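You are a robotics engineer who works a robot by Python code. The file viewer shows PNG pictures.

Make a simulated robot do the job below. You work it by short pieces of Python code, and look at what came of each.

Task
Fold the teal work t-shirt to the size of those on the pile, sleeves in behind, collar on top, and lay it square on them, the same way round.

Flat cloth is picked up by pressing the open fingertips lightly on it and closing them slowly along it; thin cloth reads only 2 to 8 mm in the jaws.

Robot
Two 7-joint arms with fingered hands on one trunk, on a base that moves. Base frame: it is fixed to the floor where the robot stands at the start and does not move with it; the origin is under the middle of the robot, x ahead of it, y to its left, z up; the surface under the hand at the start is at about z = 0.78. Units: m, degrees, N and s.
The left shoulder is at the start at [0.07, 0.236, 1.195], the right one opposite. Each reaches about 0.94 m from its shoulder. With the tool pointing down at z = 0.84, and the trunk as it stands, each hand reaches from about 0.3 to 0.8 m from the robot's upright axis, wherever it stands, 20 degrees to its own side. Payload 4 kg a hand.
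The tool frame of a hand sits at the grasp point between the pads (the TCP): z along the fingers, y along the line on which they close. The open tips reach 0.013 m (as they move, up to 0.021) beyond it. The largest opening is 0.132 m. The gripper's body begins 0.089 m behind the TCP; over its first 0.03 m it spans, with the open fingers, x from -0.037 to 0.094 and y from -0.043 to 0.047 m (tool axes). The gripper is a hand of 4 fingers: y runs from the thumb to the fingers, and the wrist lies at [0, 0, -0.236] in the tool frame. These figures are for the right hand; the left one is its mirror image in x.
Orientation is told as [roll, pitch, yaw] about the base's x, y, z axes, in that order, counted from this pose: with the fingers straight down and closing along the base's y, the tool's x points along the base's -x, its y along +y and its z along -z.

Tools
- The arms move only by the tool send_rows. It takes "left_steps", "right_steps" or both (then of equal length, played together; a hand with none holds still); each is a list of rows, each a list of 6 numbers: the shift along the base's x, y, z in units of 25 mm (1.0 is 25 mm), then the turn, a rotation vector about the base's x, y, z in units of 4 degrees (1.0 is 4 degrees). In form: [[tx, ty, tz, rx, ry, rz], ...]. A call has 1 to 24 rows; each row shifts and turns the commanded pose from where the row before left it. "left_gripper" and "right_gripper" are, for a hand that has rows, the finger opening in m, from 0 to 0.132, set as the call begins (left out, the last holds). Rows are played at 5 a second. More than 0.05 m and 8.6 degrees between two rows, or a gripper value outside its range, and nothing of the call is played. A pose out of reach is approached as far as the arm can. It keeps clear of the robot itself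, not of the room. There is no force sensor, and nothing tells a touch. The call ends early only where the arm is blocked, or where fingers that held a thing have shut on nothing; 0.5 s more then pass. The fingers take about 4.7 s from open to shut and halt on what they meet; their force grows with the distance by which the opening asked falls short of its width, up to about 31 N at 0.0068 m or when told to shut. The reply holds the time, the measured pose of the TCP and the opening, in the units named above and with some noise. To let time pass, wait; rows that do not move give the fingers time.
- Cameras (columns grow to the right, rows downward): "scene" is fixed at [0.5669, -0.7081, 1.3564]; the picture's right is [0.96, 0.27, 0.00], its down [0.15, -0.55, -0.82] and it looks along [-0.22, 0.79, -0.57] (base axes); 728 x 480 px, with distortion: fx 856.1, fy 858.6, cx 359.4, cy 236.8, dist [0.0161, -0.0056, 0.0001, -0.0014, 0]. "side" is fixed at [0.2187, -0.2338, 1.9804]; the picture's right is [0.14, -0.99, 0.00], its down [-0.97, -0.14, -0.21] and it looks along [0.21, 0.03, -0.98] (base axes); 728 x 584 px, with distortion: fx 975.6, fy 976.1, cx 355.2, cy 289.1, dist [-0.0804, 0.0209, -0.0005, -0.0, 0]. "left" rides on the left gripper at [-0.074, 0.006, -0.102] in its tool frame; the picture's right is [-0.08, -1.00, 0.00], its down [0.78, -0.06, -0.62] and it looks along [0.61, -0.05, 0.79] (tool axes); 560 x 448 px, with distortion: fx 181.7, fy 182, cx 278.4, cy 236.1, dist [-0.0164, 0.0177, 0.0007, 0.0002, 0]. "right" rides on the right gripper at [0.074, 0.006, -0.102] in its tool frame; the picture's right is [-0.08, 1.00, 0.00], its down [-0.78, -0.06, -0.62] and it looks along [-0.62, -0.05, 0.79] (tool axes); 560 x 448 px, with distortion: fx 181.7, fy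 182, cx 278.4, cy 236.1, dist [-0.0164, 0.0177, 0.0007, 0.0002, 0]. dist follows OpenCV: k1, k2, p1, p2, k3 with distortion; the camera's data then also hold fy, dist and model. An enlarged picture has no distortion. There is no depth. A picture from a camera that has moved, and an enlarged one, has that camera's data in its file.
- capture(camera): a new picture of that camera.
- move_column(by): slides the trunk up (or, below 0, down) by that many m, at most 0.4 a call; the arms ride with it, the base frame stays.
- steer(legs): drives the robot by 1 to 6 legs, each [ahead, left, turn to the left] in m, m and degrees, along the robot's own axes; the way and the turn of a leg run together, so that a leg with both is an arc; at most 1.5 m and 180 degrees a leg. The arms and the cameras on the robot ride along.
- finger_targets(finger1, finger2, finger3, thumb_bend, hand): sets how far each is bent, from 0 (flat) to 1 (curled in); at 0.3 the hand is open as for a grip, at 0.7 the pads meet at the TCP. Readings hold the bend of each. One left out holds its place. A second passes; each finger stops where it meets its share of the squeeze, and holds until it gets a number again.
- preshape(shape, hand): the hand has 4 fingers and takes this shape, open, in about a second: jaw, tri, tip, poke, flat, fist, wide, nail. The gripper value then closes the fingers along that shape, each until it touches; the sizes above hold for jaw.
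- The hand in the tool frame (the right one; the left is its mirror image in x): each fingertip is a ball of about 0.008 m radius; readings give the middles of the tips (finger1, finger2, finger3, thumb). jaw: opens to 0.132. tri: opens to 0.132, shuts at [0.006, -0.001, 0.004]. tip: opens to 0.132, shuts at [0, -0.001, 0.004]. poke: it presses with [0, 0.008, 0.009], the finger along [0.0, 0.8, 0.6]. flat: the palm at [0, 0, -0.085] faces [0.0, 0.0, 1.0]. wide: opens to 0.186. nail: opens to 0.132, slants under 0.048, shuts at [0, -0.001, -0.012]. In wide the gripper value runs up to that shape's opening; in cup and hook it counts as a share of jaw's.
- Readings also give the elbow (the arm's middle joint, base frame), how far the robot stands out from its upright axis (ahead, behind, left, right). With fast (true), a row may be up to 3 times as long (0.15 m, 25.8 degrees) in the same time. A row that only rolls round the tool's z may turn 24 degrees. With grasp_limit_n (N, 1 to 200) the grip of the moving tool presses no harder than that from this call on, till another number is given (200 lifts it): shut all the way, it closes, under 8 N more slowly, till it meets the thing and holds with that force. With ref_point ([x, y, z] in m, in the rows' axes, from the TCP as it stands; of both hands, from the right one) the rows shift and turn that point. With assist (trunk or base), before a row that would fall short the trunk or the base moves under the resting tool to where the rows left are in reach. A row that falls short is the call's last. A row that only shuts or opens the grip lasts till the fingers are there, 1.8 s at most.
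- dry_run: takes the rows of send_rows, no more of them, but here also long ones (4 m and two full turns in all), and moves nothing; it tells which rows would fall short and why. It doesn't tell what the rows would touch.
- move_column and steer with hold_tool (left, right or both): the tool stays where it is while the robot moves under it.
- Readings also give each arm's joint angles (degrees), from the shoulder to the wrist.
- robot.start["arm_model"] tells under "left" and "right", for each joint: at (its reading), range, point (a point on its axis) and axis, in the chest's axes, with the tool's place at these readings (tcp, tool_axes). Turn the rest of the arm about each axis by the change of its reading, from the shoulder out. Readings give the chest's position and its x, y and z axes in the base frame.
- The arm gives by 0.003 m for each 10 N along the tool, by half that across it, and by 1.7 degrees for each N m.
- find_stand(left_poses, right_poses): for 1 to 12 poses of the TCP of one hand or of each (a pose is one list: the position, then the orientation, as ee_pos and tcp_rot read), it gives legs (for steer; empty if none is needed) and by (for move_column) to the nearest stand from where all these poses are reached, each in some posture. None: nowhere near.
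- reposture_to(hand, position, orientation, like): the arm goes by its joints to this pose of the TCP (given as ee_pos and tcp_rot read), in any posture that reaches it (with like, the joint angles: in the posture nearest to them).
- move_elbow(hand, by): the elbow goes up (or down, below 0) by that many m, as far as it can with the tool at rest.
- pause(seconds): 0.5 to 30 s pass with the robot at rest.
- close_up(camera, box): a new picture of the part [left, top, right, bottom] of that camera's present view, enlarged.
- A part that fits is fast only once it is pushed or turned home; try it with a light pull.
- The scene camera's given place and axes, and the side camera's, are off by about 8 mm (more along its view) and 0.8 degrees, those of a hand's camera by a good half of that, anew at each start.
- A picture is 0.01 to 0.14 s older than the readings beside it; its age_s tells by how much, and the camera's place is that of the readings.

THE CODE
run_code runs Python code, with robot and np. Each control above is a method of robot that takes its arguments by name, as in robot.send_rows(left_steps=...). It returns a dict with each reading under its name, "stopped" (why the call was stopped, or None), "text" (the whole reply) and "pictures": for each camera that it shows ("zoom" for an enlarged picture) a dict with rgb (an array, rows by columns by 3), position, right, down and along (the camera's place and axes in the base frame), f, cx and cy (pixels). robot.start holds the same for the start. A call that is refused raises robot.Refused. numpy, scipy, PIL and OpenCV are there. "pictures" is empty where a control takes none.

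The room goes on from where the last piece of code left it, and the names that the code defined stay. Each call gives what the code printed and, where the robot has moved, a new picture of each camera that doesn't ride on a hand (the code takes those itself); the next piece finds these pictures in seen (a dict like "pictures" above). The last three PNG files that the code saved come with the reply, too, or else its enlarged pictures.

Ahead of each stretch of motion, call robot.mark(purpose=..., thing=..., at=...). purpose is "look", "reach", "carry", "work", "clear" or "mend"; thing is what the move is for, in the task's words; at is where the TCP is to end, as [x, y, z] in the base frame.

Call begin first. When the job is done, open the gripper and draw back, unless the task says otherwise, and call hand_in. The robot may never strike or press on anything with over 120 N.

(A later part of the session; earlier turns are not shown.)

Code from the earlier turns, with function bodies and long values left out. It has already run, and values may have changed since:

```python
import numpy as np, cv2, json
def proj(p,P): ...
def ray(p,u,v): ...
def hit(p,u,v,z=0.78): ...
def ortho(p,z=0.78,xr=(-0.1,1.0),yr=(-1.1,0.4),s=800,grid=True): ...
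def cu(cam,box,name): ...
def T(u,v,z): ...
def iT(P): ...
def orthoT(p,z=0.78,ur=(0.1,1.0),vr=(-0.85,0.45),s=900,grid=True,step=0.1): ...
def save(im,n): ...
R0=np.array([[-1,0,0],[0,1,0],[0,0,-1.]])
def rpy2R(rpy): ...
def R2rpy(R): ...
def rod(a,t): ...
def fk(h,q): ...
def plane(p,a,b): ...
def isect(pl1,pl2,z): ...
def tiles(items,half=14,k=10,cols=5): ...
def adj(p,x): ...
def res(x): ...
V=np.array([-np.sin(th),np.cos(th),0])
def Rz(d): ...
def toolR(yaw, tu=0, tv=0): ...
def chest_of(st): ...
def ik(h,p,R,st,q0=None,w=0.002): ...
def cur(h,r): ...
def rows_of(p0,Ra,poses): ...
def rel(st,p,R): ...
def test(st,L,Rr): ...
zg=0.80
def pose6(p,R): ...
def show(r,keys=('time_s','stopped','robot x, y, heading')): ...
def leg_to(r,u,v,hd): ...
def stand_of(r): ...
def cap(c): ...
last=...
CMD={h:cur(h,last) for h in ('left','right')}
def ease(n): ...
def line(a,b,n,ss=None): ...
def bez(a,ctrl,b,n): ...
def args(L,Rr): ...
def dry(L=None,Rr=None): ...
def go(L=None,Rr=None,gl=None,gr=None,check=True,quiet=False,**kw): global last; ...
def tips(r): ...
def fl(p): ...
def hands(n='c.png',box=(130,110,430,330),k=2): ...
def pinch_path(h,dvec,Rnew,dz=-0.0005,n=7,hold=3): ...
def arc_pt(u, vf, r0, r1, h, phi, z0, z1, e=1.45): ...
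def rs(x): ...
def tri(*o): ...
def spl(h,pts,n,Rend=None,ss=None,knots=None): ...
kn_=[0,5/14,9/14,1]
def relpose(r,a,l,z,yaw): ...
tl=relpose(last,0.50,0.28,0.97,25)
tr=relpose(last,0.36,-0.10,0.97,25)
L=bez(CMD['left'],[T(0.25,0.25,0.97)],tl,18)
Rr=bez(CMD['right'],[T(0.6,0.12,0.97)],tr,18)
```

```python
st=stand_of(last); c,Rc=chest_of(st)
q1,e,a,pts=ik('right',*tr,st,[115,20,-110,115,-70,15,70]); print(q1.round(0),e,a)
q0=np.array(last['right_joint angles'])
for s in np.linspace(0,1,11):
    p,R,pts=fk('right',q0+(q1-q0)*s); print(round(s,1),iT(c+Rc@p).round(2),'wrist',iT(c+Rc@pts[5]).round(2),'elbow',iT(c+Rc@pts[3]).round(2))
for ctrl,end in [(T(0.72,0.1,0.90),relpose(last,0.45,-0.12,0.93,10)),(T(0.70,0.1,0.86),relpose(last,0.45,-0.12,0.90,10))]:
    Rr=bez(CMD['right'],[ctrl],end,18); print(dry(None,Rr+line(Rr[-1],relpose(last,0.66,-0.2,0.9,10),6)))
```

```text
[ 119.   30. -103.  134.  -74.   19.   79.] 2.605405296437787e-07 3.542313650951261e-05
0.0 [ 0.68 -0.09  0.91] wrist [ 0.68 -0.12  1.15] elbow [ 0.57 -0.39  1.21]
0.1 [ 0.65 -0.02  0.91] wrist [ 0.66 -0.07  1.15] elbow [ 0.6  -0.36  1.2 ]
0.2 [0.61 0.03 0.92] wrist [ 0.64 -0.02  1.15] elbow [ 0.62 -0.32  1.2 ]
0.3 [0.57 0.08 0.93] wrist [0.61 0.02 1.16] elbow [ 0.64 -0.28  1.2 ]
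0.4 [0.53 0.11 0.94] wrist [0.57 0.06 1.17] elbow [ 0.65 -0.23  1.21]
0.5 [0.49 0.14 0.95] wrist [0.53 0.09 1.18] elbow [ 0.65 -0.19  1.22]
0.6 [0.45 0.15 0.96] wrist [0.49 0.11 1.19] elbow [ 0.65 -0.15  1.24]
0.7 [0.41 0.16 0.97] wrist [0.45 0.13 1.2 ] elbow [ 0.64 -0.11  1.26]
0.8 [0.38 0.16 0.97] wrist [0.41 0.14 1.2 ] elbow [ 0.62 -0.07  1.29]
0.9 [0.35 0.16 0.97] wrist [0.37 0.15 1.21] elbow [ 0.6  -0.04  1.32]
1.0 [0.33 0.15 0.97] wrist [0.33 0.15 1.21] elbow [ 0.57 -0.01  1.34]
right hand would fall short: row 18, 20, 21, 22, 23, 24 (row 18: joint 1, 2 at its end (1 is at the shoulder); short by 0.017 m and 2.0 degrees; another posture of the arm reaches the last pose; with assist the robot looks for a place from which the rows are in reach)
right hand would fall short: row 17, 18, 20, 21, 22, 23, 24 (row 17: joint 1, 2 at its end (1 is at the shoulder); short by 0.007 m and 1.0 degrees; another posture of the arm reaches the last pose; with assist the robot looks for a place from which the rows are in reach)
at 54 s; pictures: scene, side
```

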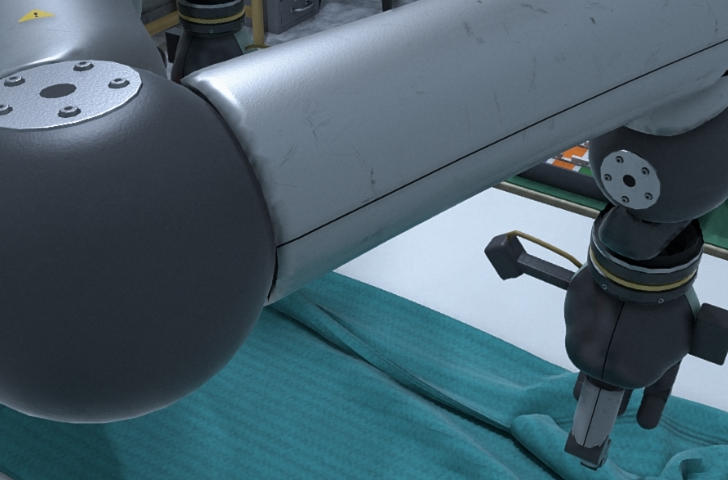

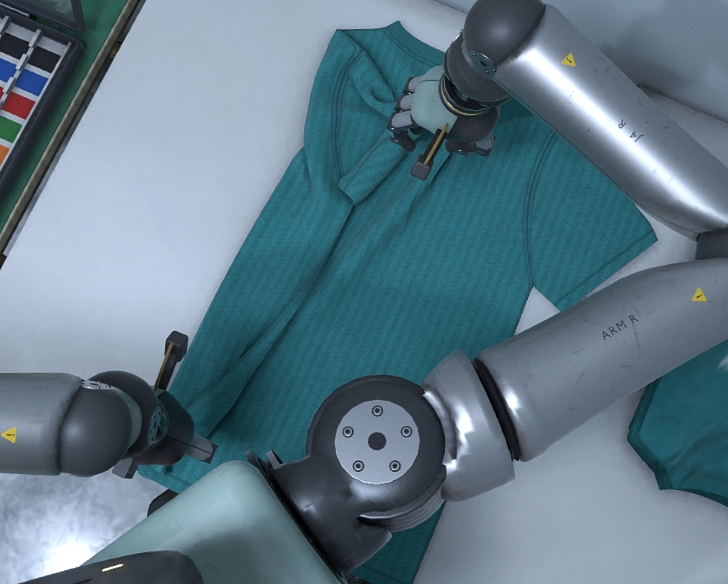

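```python
L=bez(CMD['left'],[T(0.25,0.25,0.97)],tl,15)
go(L,None,quiet=True)
p6=pose6(*tr)
last=robot.reposture_to(hand='right',position=p6[:3],orientation=p6[3:],like=[float(x) for x in q1]); show(last)
if last['right_joint angles'][0]>60 and last['right_joint angles'][1]<70 and not last['stopped']:
    last=robot.steer(legs=[leg_to(last,0.042,-0.02,-55)]); show(last)
CMD={h:cur(h,last) for h in ('left','right')}
save(orthoT(cap('side'),ur=(0.15,0.95),vr=(-0.5,0.4),s=1000,step=0.05),'a.png')
save(orthoT(cap('left'),z=0.83,ur=(0.1,0.95),vr=(-0.85,0.1),s=1000,step=0.05),'b.png')
save(orthoT(cap('right'),z=0.83,ur=(0.1,0.95),vr=(-0.85,0.1),s=1000,step=0.05),'c.png')
```

```text
err left [-0.0023  0.0003  0.0006]  err right [0.     0.0006 0.0001]
{'time_s': 61.3, 'stopped': None, 'robot x, y, heading': [0.0318, -0.133, 44.3]}
 stand [ 0.067 -0.119] 60.0 chest z 1.195
  left tcp [0.0714 0.4573 0.9706] rot [ 0.   0.3 85.1] w 0.0304 elbow [-0.2   0.37  1.34] q [127.0, 46.4, -124.7, 110.1, -75.5, 21.0, -96.2]
  right tcp [0.3332 0.1458 0.9705] rot [ 0.1  0.  84.9] w 0.0307 elbow [ 0.56 -0.02  1.37] q [125.4, 29.0, -108.8, 135.5, -67.3, 20.7, 80.7]
{'time_s': 66.6, 'stopped': None, 'robot x, y, heading': [0.0283, -0.0302, -69.7]}
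 stand [ 0.035 -0.021] -54.0 chest z 1.1949
  left tcp [ 0.5602 -0.2583  0.9702] rot [  0.    0.3 -28.9] w 0.0304 elbow [0.59 0.03 1.34] q [127.0, 46.4, -124.7, 110.1, -75.5, 21.0, -96.2]
  right tcp [ 0.1691 -0.371   0.9706] rot [  0.1   0.  -29.1] w 0.0307 elbow [-0.07 -0.51  1.37] q [125.4, 29.1, -108.8, 135.5, -67.3, 20.7, 80.7]
at 67 s; pictures: scene, side, a.png, b.png, c.png
```

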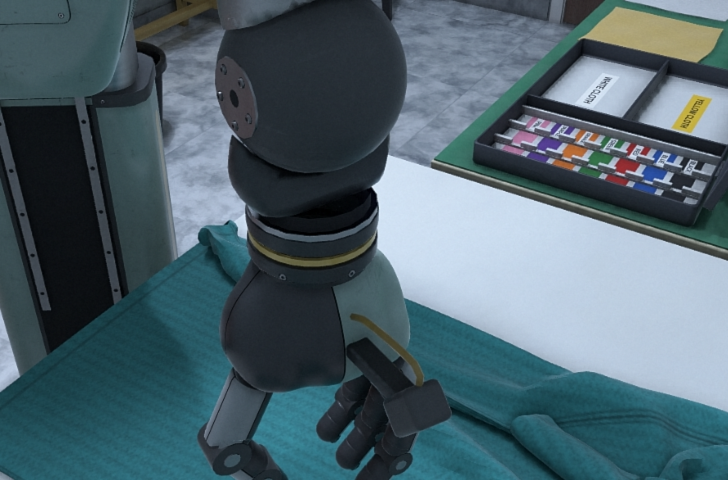

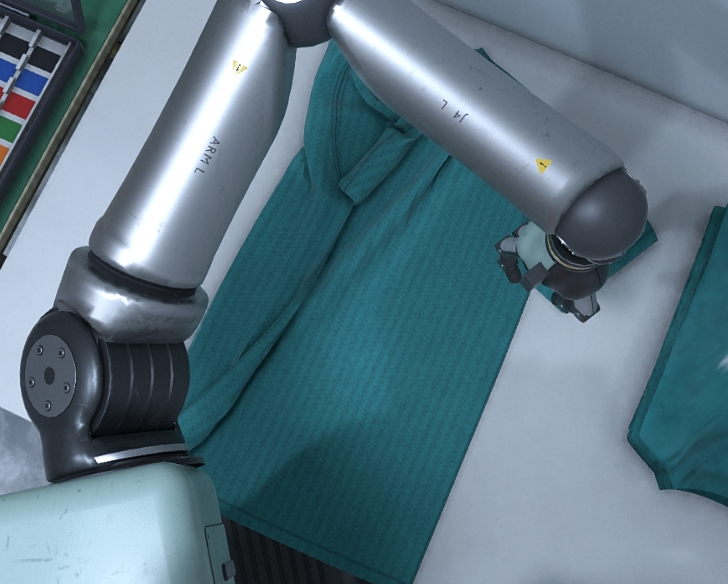

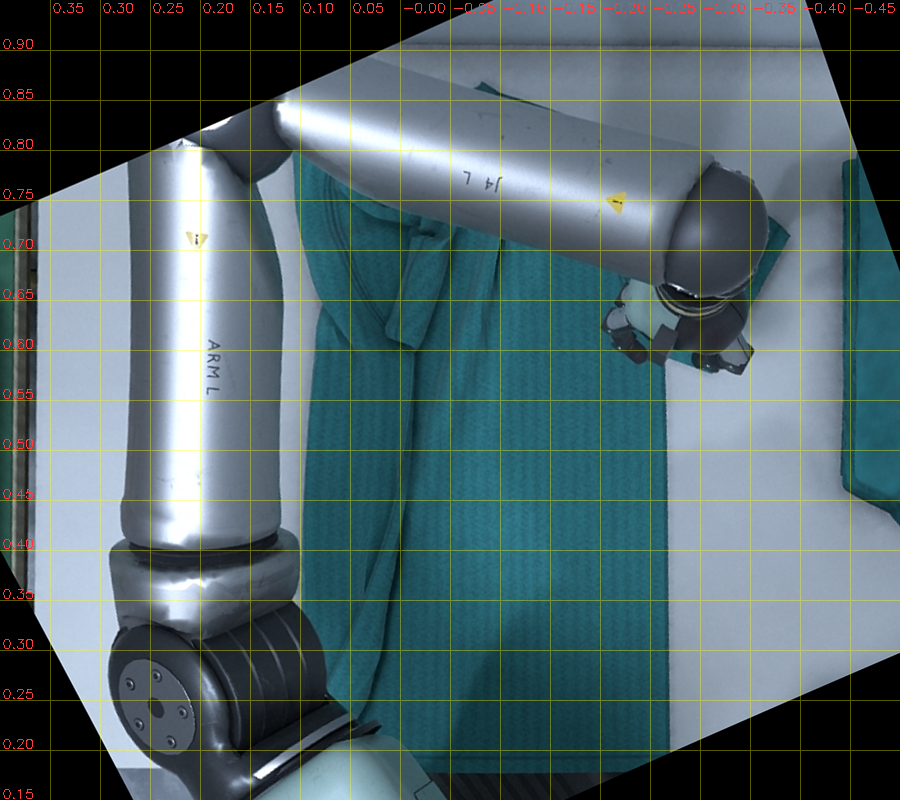

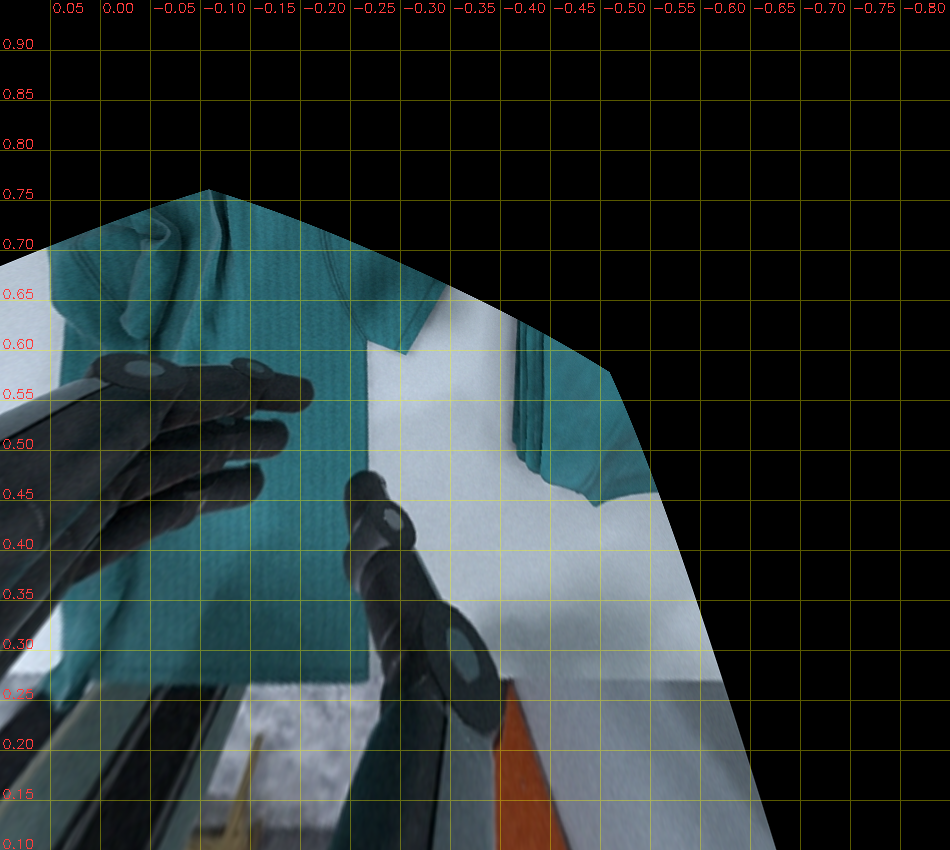

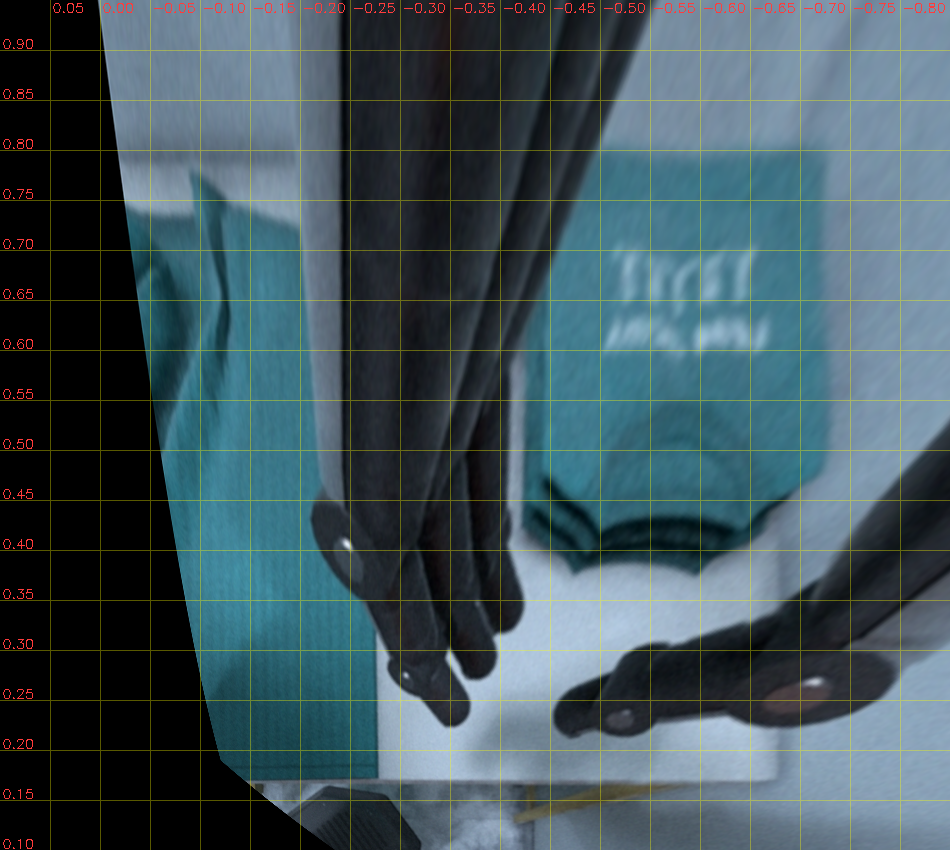

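```python
PILEPICS={'r':cap('right'),'l':cap('left'),'side':cap('side')}
gL=(T(0.713,-0.348,0.822),toolR(0)); gR=(T(0.214,-0.243,0.822),toolR(0))
L=bez(CMD['left'],[T(0.713,-0.348,0.91)],gL,13); Rr=bez(CMD['right'],[T(0.214,-0.243,0.91)],gR,13)
go(L,Rr,gl=0.03,gr=0.026); tips(last)
pl1=cap('left');pr1=cap('right')
save(orthoT(pl1,ur=(0.6,0.85),vr=(-0.47,-0.2),s=3000,step=0.02),'a.png')
save(orthoT(pr1,ur=(0.13,0.35),vr=(-0.37,-0.1),s=3000,step=0.02),'b.png')
for h,p in (('left',pl1),('right',pr1)):
    P_,R_=cur(h,last)
    print(h,[iT(hit(p,*proj(p,P_+R_@np.array(f))))[:2].round(4).tolist() for f in last[h+'_fingertips']])
save(orthoT(cap('side'),ur=(0.15,0.95),vr=(-0.5,0.4),s=1000,step=0.05),'c.png')
```

```text
{'time_s': 70.1, 'stopped': None, 'robot x, y, heading': [0.0282, -0.0302, -69.6]}
 stand [ 0.035 -0.021] -53.9 chest z 1.1943
  left tcp [ 0.712  -0.3491  0.8227] rot [ 0.2  0.  -0.1] w 0.0304 elbow [ 0.57 -0.1   1.22] q [98.8, 29.1, -126.8, 56.3, -66.2, 23.8, -96.4]
  right tcp [ 0.2139 -0.2428  0.8223] rot [-0.2 -0.1 -0.1] w 0.0258 elbow [ 0.12 -0.46  1.28] q [106.6, -1.4, -115.4, 129.6, -60.0, -3.0, 72.7]
  err left [-0.001  -0.0011  0.0007]  err right [-0.0001  0.0002  0.0003]
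  left tips [[0.7351, -0.3269, 0.8181], [0.7122, -0.3262, 0.8172], [0.6893, -0.3259, 0.8175], [0.7121, -0.3743, 0.8191]] tool z [0.0047 0.0056 0.0053 0.0035] bend [0.61, 0.61, 0.61, 0.61]
  right tips [[0.1913, -0.2216, 0.8176], [0.2133, -0.2216, 0.8182], [0.2367, -0.2219, 0.8172], [0.2139, -0.2663, 0.8198]] tool z [0.0046 0.004  0.0051 0.0026] bend [0.62, 0.62, 0.62, 0.62]
left [[0.7167, -0.3211], [0.6865, -0.3204], [0.6553, -0.3199], [0.6845, -0.3859]]
right [[0.2099, -0.2162], [0.2404, -0.2162], [0.271, -0.2168], [0.2428, -0.2778]]
at 70 s; pictures: scene, side, a.png, b.png, c.png
```

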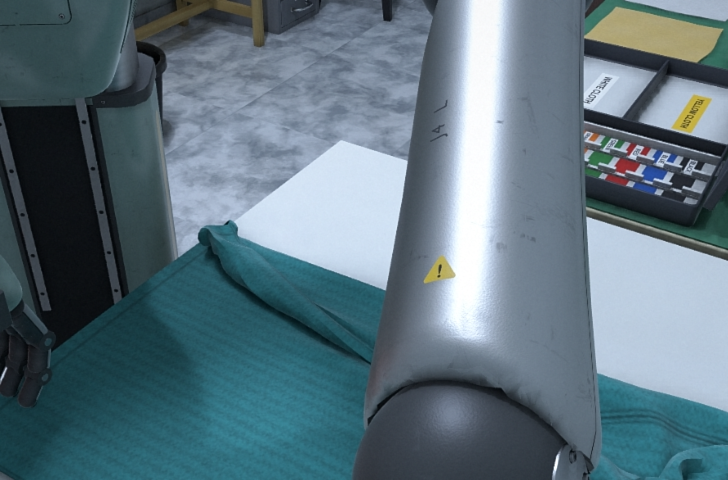

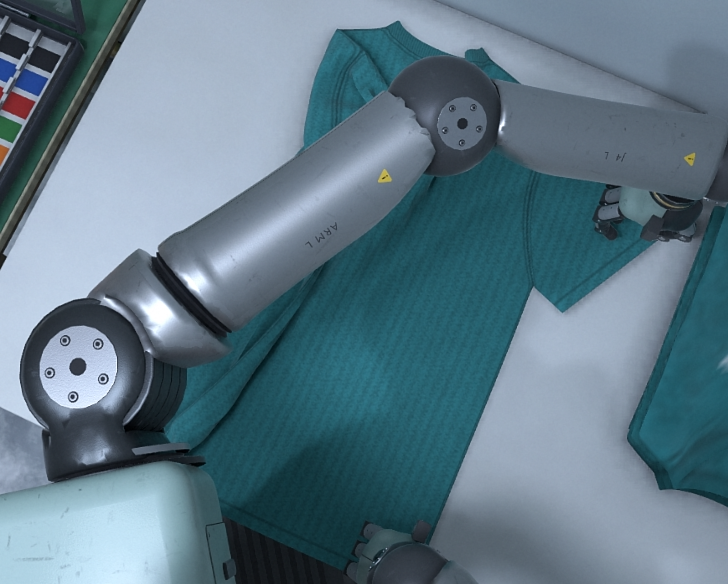

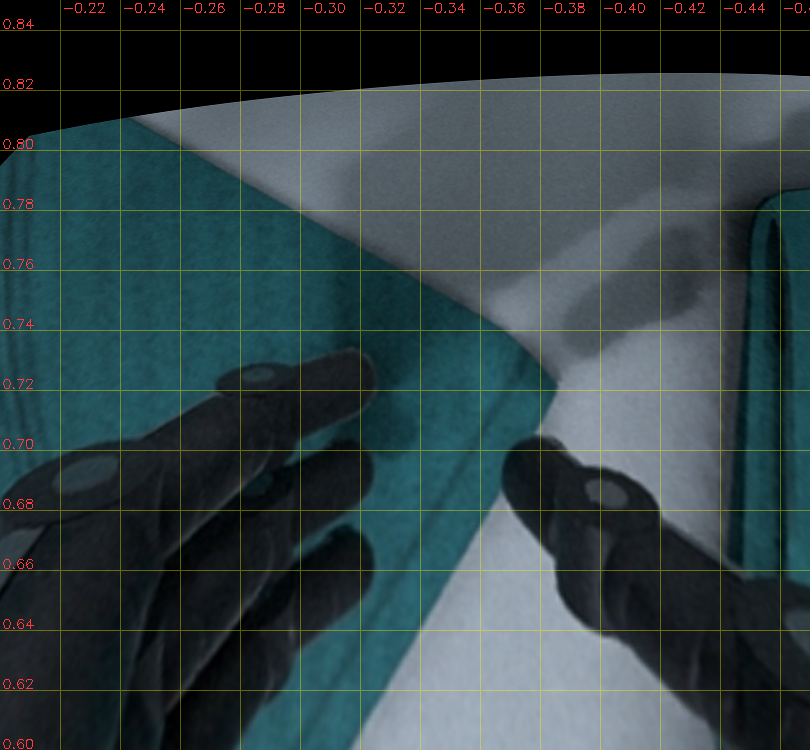

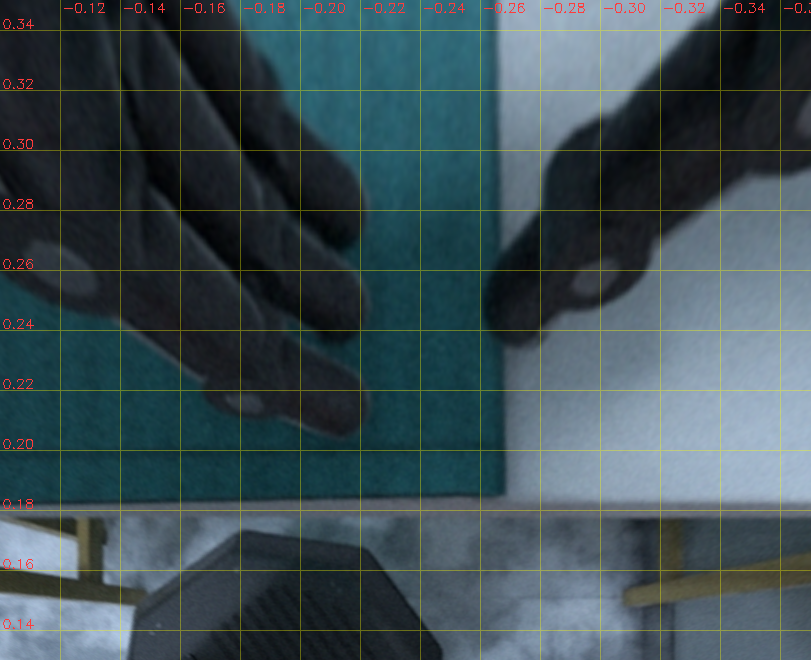

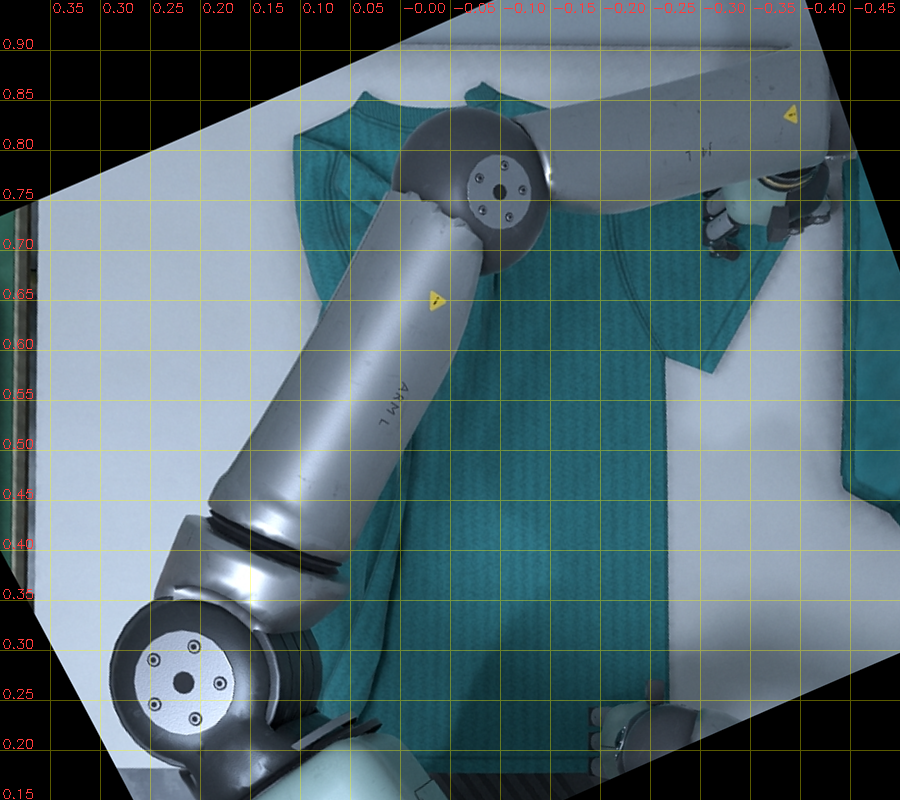

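```python
gL=(T(0.715,-0.352,0.7915),toolR(0,tv=-1.5)); gR=(T(0.212,-0.242,0.7905),toolR(0,tv=-2.2))
ss=np.array([0.3,0.6,0.82,0.95,1.0])
go(line(CMD['left'],gL,5,ss),line(CMD['right'],gR,5,ss)); tips(last)
eL=last['left_ee_pos'][2]-gL[0][2]; eR=last['right_ee_pos'][2]-gR[0][2]
print(eL,eR)
if min(eL,eR)>0.0015 and max(eL,eR)<0.007:
    go(pinch_path('left',-0.014*V,gL[1],dz=min(0,eL-0.003),n=5,hold=4),pinch_path('right',0.012*V,gR[1],dz=min(0,eR-0.003),n=5,hold=4),gl=0.0,gr=0.0); tips(last)
hands(); save(orthoT(cap('side'),ur=(0.15,0.95),vr=(-0.5,0.4),s=1000,step=0.05),'a.png')
```

```text
{'time_s': 71.6, 'stopped': None, 'robot x, y, heading': [0.0282, -0.0302, -69.6]}
 stand [ 0.035 -0.021] -53.9 chest z 1.1952
  left tcp [ 0.7134 -0.3543  0.7961] rot [ 1.2 -0.1 -0.1] w 0.0307 elbow [ 0.56 -0.12  1.2 ] q [93.4, 25.7, -124.3, 48.1, -67.5, 23.2, -100.2]
  right tcp [ 0.2122 -0.2416  0.7944] rot [ 2.1 -0.2 -0.1] w 0.0267 elbow [ 0.12 -0.47  1.26] q [102.9, -0.6, -119.5, 127.2, -56.5, -6.0, 68.5]
  err left [-0.0016 -0.0023  0.0046]  err right [0.0002 0.0004 0.0039]
  left tips [[0.7364, -0.3319, 0.7919], [0.713, -0.3317, 0.7915], [0.6906, -0.3309, 0.7912], [0.7134, -0.3785, 0.7933]] tool z [0.0047 0.0051 0.0053 0.0023] bend [0.61, 0.61, 0.61, 0.61]
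  right tips [[0.1896, -0.2202, 0.7905], [0.2116, -0.2203, 0.7912], [0.235, -0.2206, 0.7901], [0.2128, -0.2637, 0.7912]] tool z [0.0046 0.004  0.0051 0.0024] bend [0.62, 0.62, 0.62, 0.62]
0.0046000000000000485 0.0039000000000000146
{'time_s': 73.9, 'stopped': None, 'robot x, y, heading': [0.0282, -0.0303, -69.6]}
 stand [ 0.035 -0.022] -53.9 chest z 1.1948
  left tcp [ 0.7134 -0.3696  0.7965] rot [ 1.2 -0.2 -0.1] w 0.0 elbow [ 0.55 -0.14  1.19] q [92.4, 22.0, -125.8, 42.4, -67.6, 26.1, -101.3]
  right tcp [ 0.2122 -0.2306  0.7941] rot [ 2.3 -0.3 -0.1] w 0.0 elbow [ 0.12 -0.47  1.26] q [102.5, -2.1, -118.7, 127.5, -56.9, -6.4, 70.4]
  err left [-0.0016 -0.0036  0.005 ]  err right [ 0.0002 -0.0006  0.0036]
  left tips [[0.7362, -0.3731, 0.7942], [0.7131, -0.3595, 0.7909], [0.6907, -0.3721, 0.7944], [0.7135, -0.3763, 0.7928]] tool z [0.0023 0.0058 0.002  0.0036] bend [0.75, 0.69, 0.75, 0.7]
  right tips [[0.1885, -0.2405, 0.7955], [0.2123, -0.2227, 0.7886], [0.2355, -0.2399, 0.7939], [0.2118, -0.2384, 0.7906]] tool z [-0.0019  0.0058 -0.0001  0.0032] bend [0.78, 0.7, 0.78, 0.7]
at 74 s; pictures: scene, side, c.png, a.png
```

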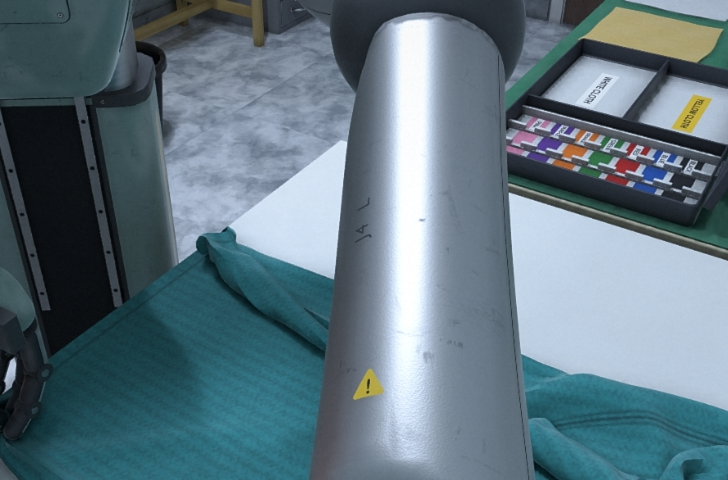

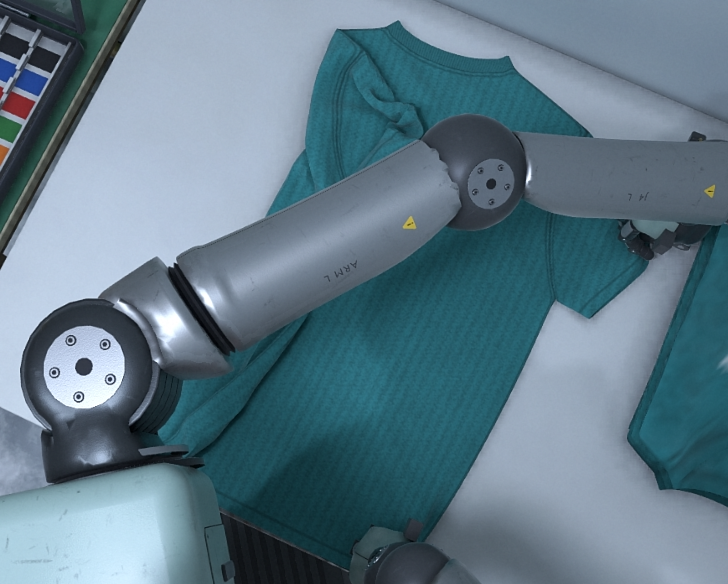

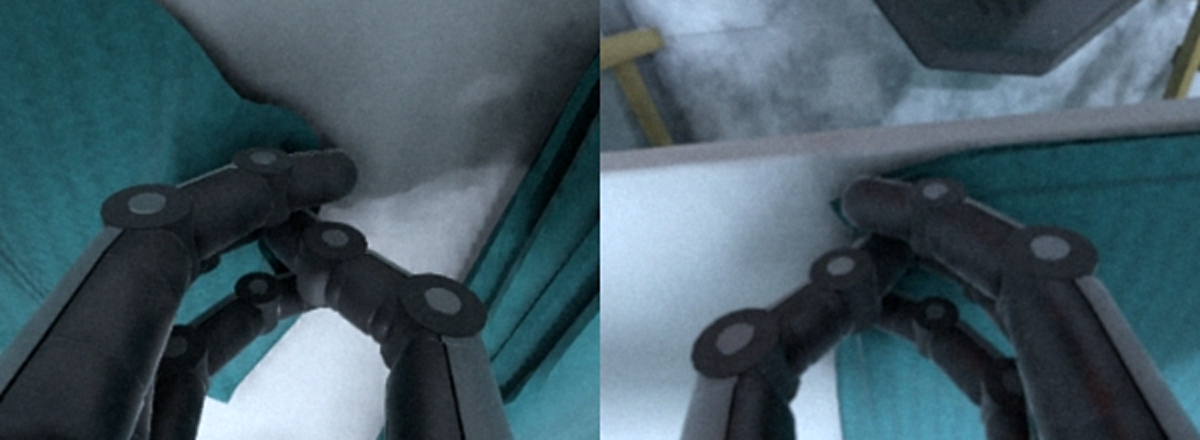

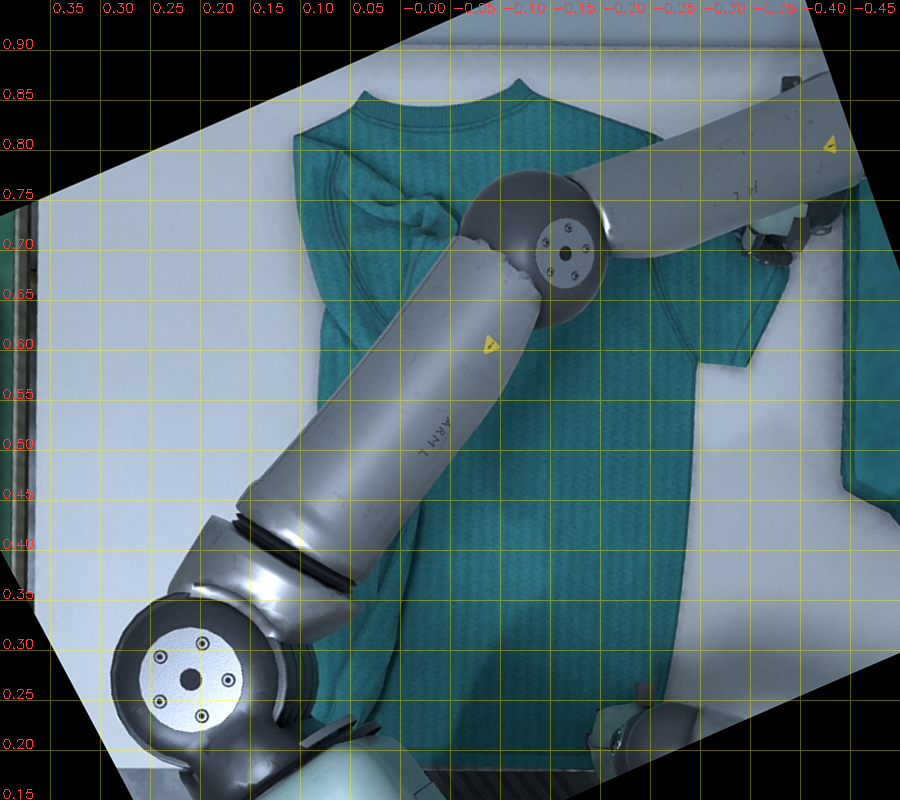

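```python
def zoomhands(n='c.png',box=(225,160,335,270),g=1.8):
    ims=[robot.close_up(camera=c,box=list(box))['pictures']['zoom']['rgb'] for c in ('left','right')]
    save(np.clip(255*(np.hstack(ims)/255.)**(1/g)*1.1,0,255).astype(np.uint8),n)
zoomhands()
cu('scene',[0,330,160,480],'a.png'); cu('side',[560,190,728,330],'b.png');
```

```text
at 74 s; pictures: c.png, a.png, b.png
```

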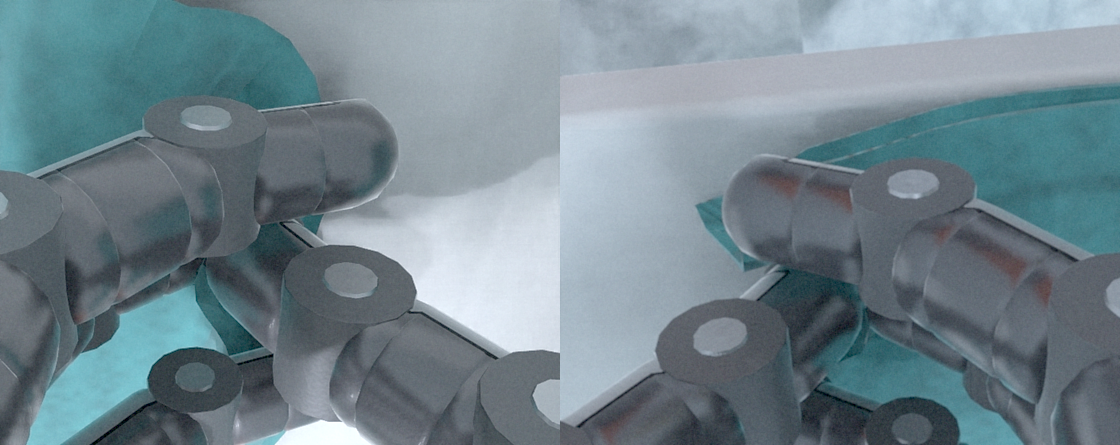

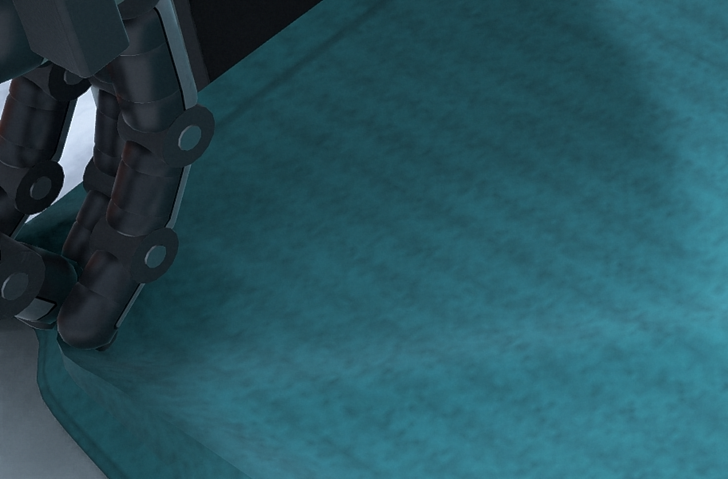

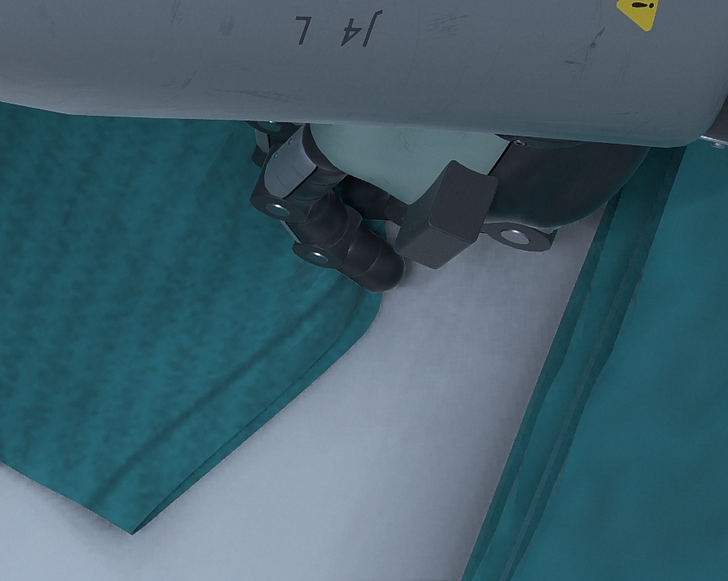

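```python
robot.mark(purpose='work',thing='fold the right side and sleeve of the teal t-shirt in',at=fl(T(0.715,-0.02,0.80)))
ph=np.radians(50)*ease(9)
L=[(arc_pt(0.716,-0.187,-0.180,0.175,0.180,f,0.793,0.80,e=2.0),toolR(0)) for f in ph]
Rr=[(arc_pt(0.212,-0.187,-0.044,0.045,0.058,f,0.793,0.80,e=2.1),toolR(0)) for f in ph]
go(L,Rr); tips(last); hands(box=(60,30,500,400),k=1.5)
save(orthoT(cap('side'),ur=(0.15,0.95),vr=(-0.5,0.4),s=1000,step=0.05),'a.png'); zoomhands('b.png')
```

```text
{'time_s': 76.6, 'stopped': None, 'robot x, y, heading': [0.0282, -0.0302, -69.6]}
 stand [ 0.035 -0.021] -53.9 chest z 1.1952
  left tcp [ 0.7143 -0.304   0.9331] rot [ 0.2 -0.2  0. ] w 0.0 elbow [ 0.59 -0.04  1.29] q [112.7, 38.1, -125.2, 69.4, -76.9, 23.4, -97.6]
  right tcp [ 0.2118 -0.2159  0.8398] rot [-0.  -0.1 -0.1] w 0.0 elbow [ 0.13 -0.45  1.29] q [107.9, -4.4, -111.3, 131.3, -61.5, -1.1, 78.3]
  err left [-0.0017 -0.0013  0.0003]  err right [-0.0002 -0.0002 -0.0003]
  left tips [[0.7381, -0.3195, 0.9358], [0.7143, -0.2857, 0.9241], [0.6915, -0.3191, 0.9358], [0.7142, -0.2982, 0.934]] tool z [-0.0027  0.0091 -0.0028 -0.0009] bend [0.8, 0.62, 0.8, 0.93]
  right tips [[0.1881, -0.2258, 0.8417], [0.2128, -0.2058, 0.8333], [0.2344, -0.23, 0.8421], [0.212, -0.2216, 0.8387]] tool z [-0.0019  0.0065 -0.0023  0.0011] bend [0.78, 0.68, 0.8, 0.73]
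at 77 s; pictures: scene, side, c.png, a.png, b.png
```

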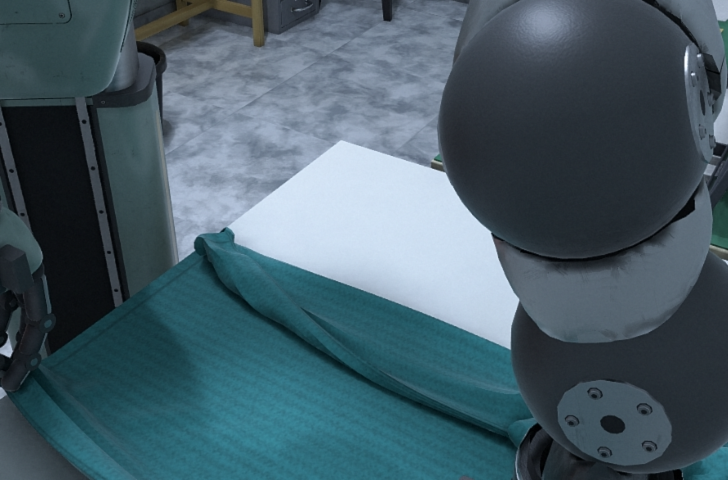

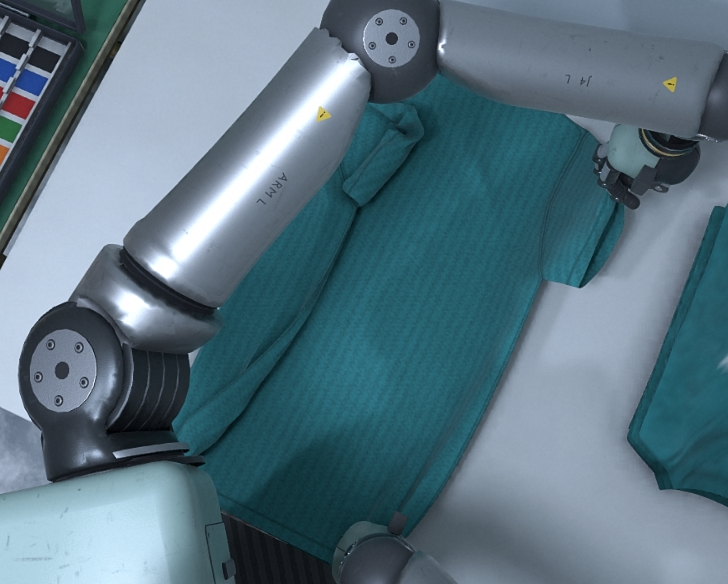

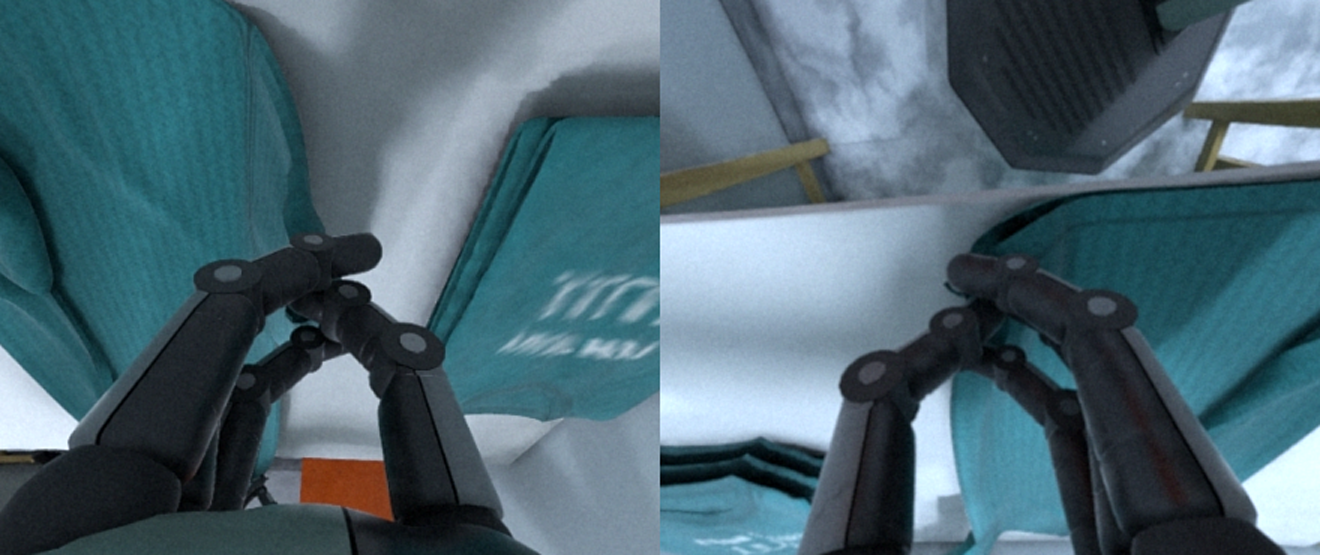

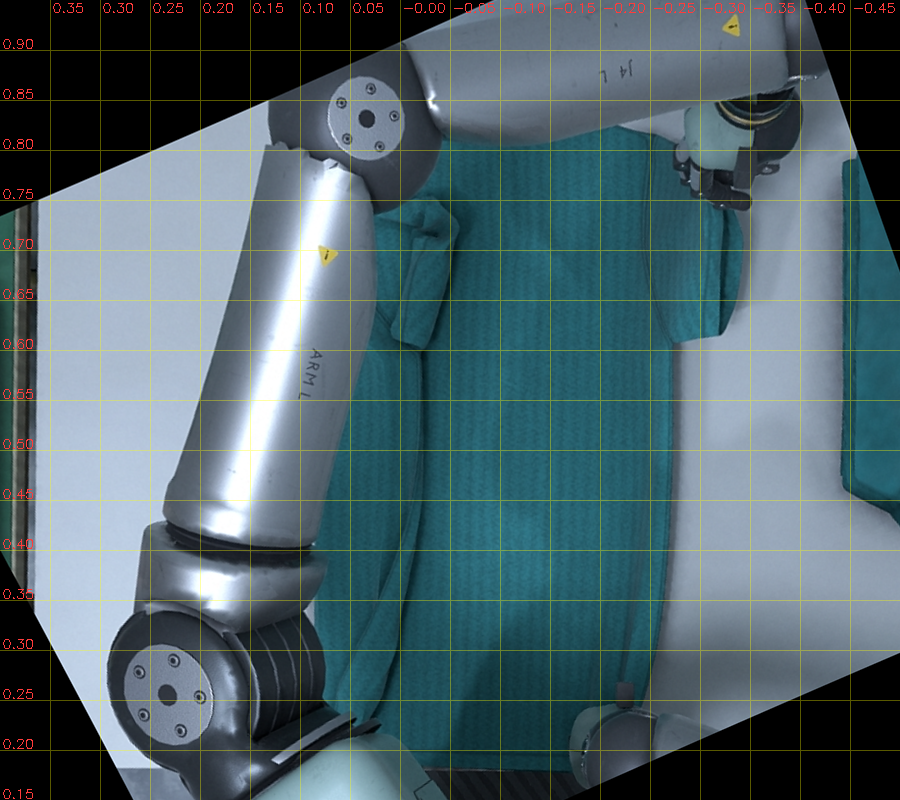

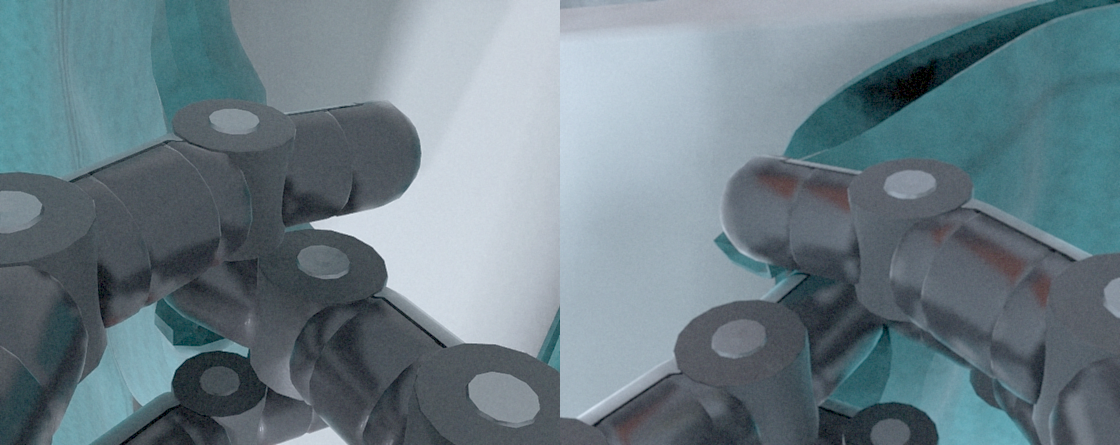

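```python
ph=np.radians(50)+np.radians(55)*ease(11)
L=[(arc_pt(0.716,-0.192,-0.175,0.165,0.172,f,0.793,0.80,e=2.0-0.4*(f>np.pi/2)),toolR(0)) for f in ph]
Rr=[(arc_pt(0.212,-0.190,-0.041,0.045,0.058,f,0.793,0.80,e=2.1-0.3*(f>np.pi/2)),toolR(0)) for f in ph]
go(L,Rr); tips(last); hands(box=(60,30,500,400),k=1.5)
save(orthoT(cap('side'),ur=(0.15,0.95),vr=(-0.5,0.4),s=1000,step=0.05),'a.png')
```

```text
{'time_s': 80.6, 'stopped': None, 'robot x, y, heading': [0.0282, -0.0302, -69.6]}
 stand [ 0.035 -0.021] -53.9 chest z 1.1952
  left tcp [ 0.7139 -0.1529  0.9578] rot [ 0.2  0.  -0. ] w 0.0 elbow [0.6  0.11 1.3 ] q [129.3, 61.9, -131.8, 93.7, -83.0, 16.7, -99.8]
  right tcp [ 0.2117 -0.1792  0.8511] rot [ 0.  -0.2 -0.1] w 0.0 elbow [ 0.15 -0.42  1.3 ] q [109.2, -9.8, -107.4, 131.8, -62.3, 0.7, 85.0]
  err left [-0.0021 -0.0021  0.0006]  err right [-0.0003 -0.0007 -0.0012]
  left tips [[0.7377, -0.1683, 0.9604], [0.7146, -0.1335, 0.9481], [0.6911, -0.1679, 0.9605], [0.7145, -0.1442, 0.9589]] tool z [-0.0027  0.0098 -0.0028 -0.0011] bend [0.8, 0.62, 0.8, 0.93]
  right tips [[0.188, -0.1891, 0.8529], [0.212, -0.1685, 0.8444], [0.2343, -0.1932, 0.8535], [0.2113, -0.1829, 0.8503]] tool z [-0.0019  0.0067 -0.0023  0.0008] bend [0.78, 0.68, 0.8, 0.73]
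at 81 s; pictures: scene, side, c.png, a.png
```

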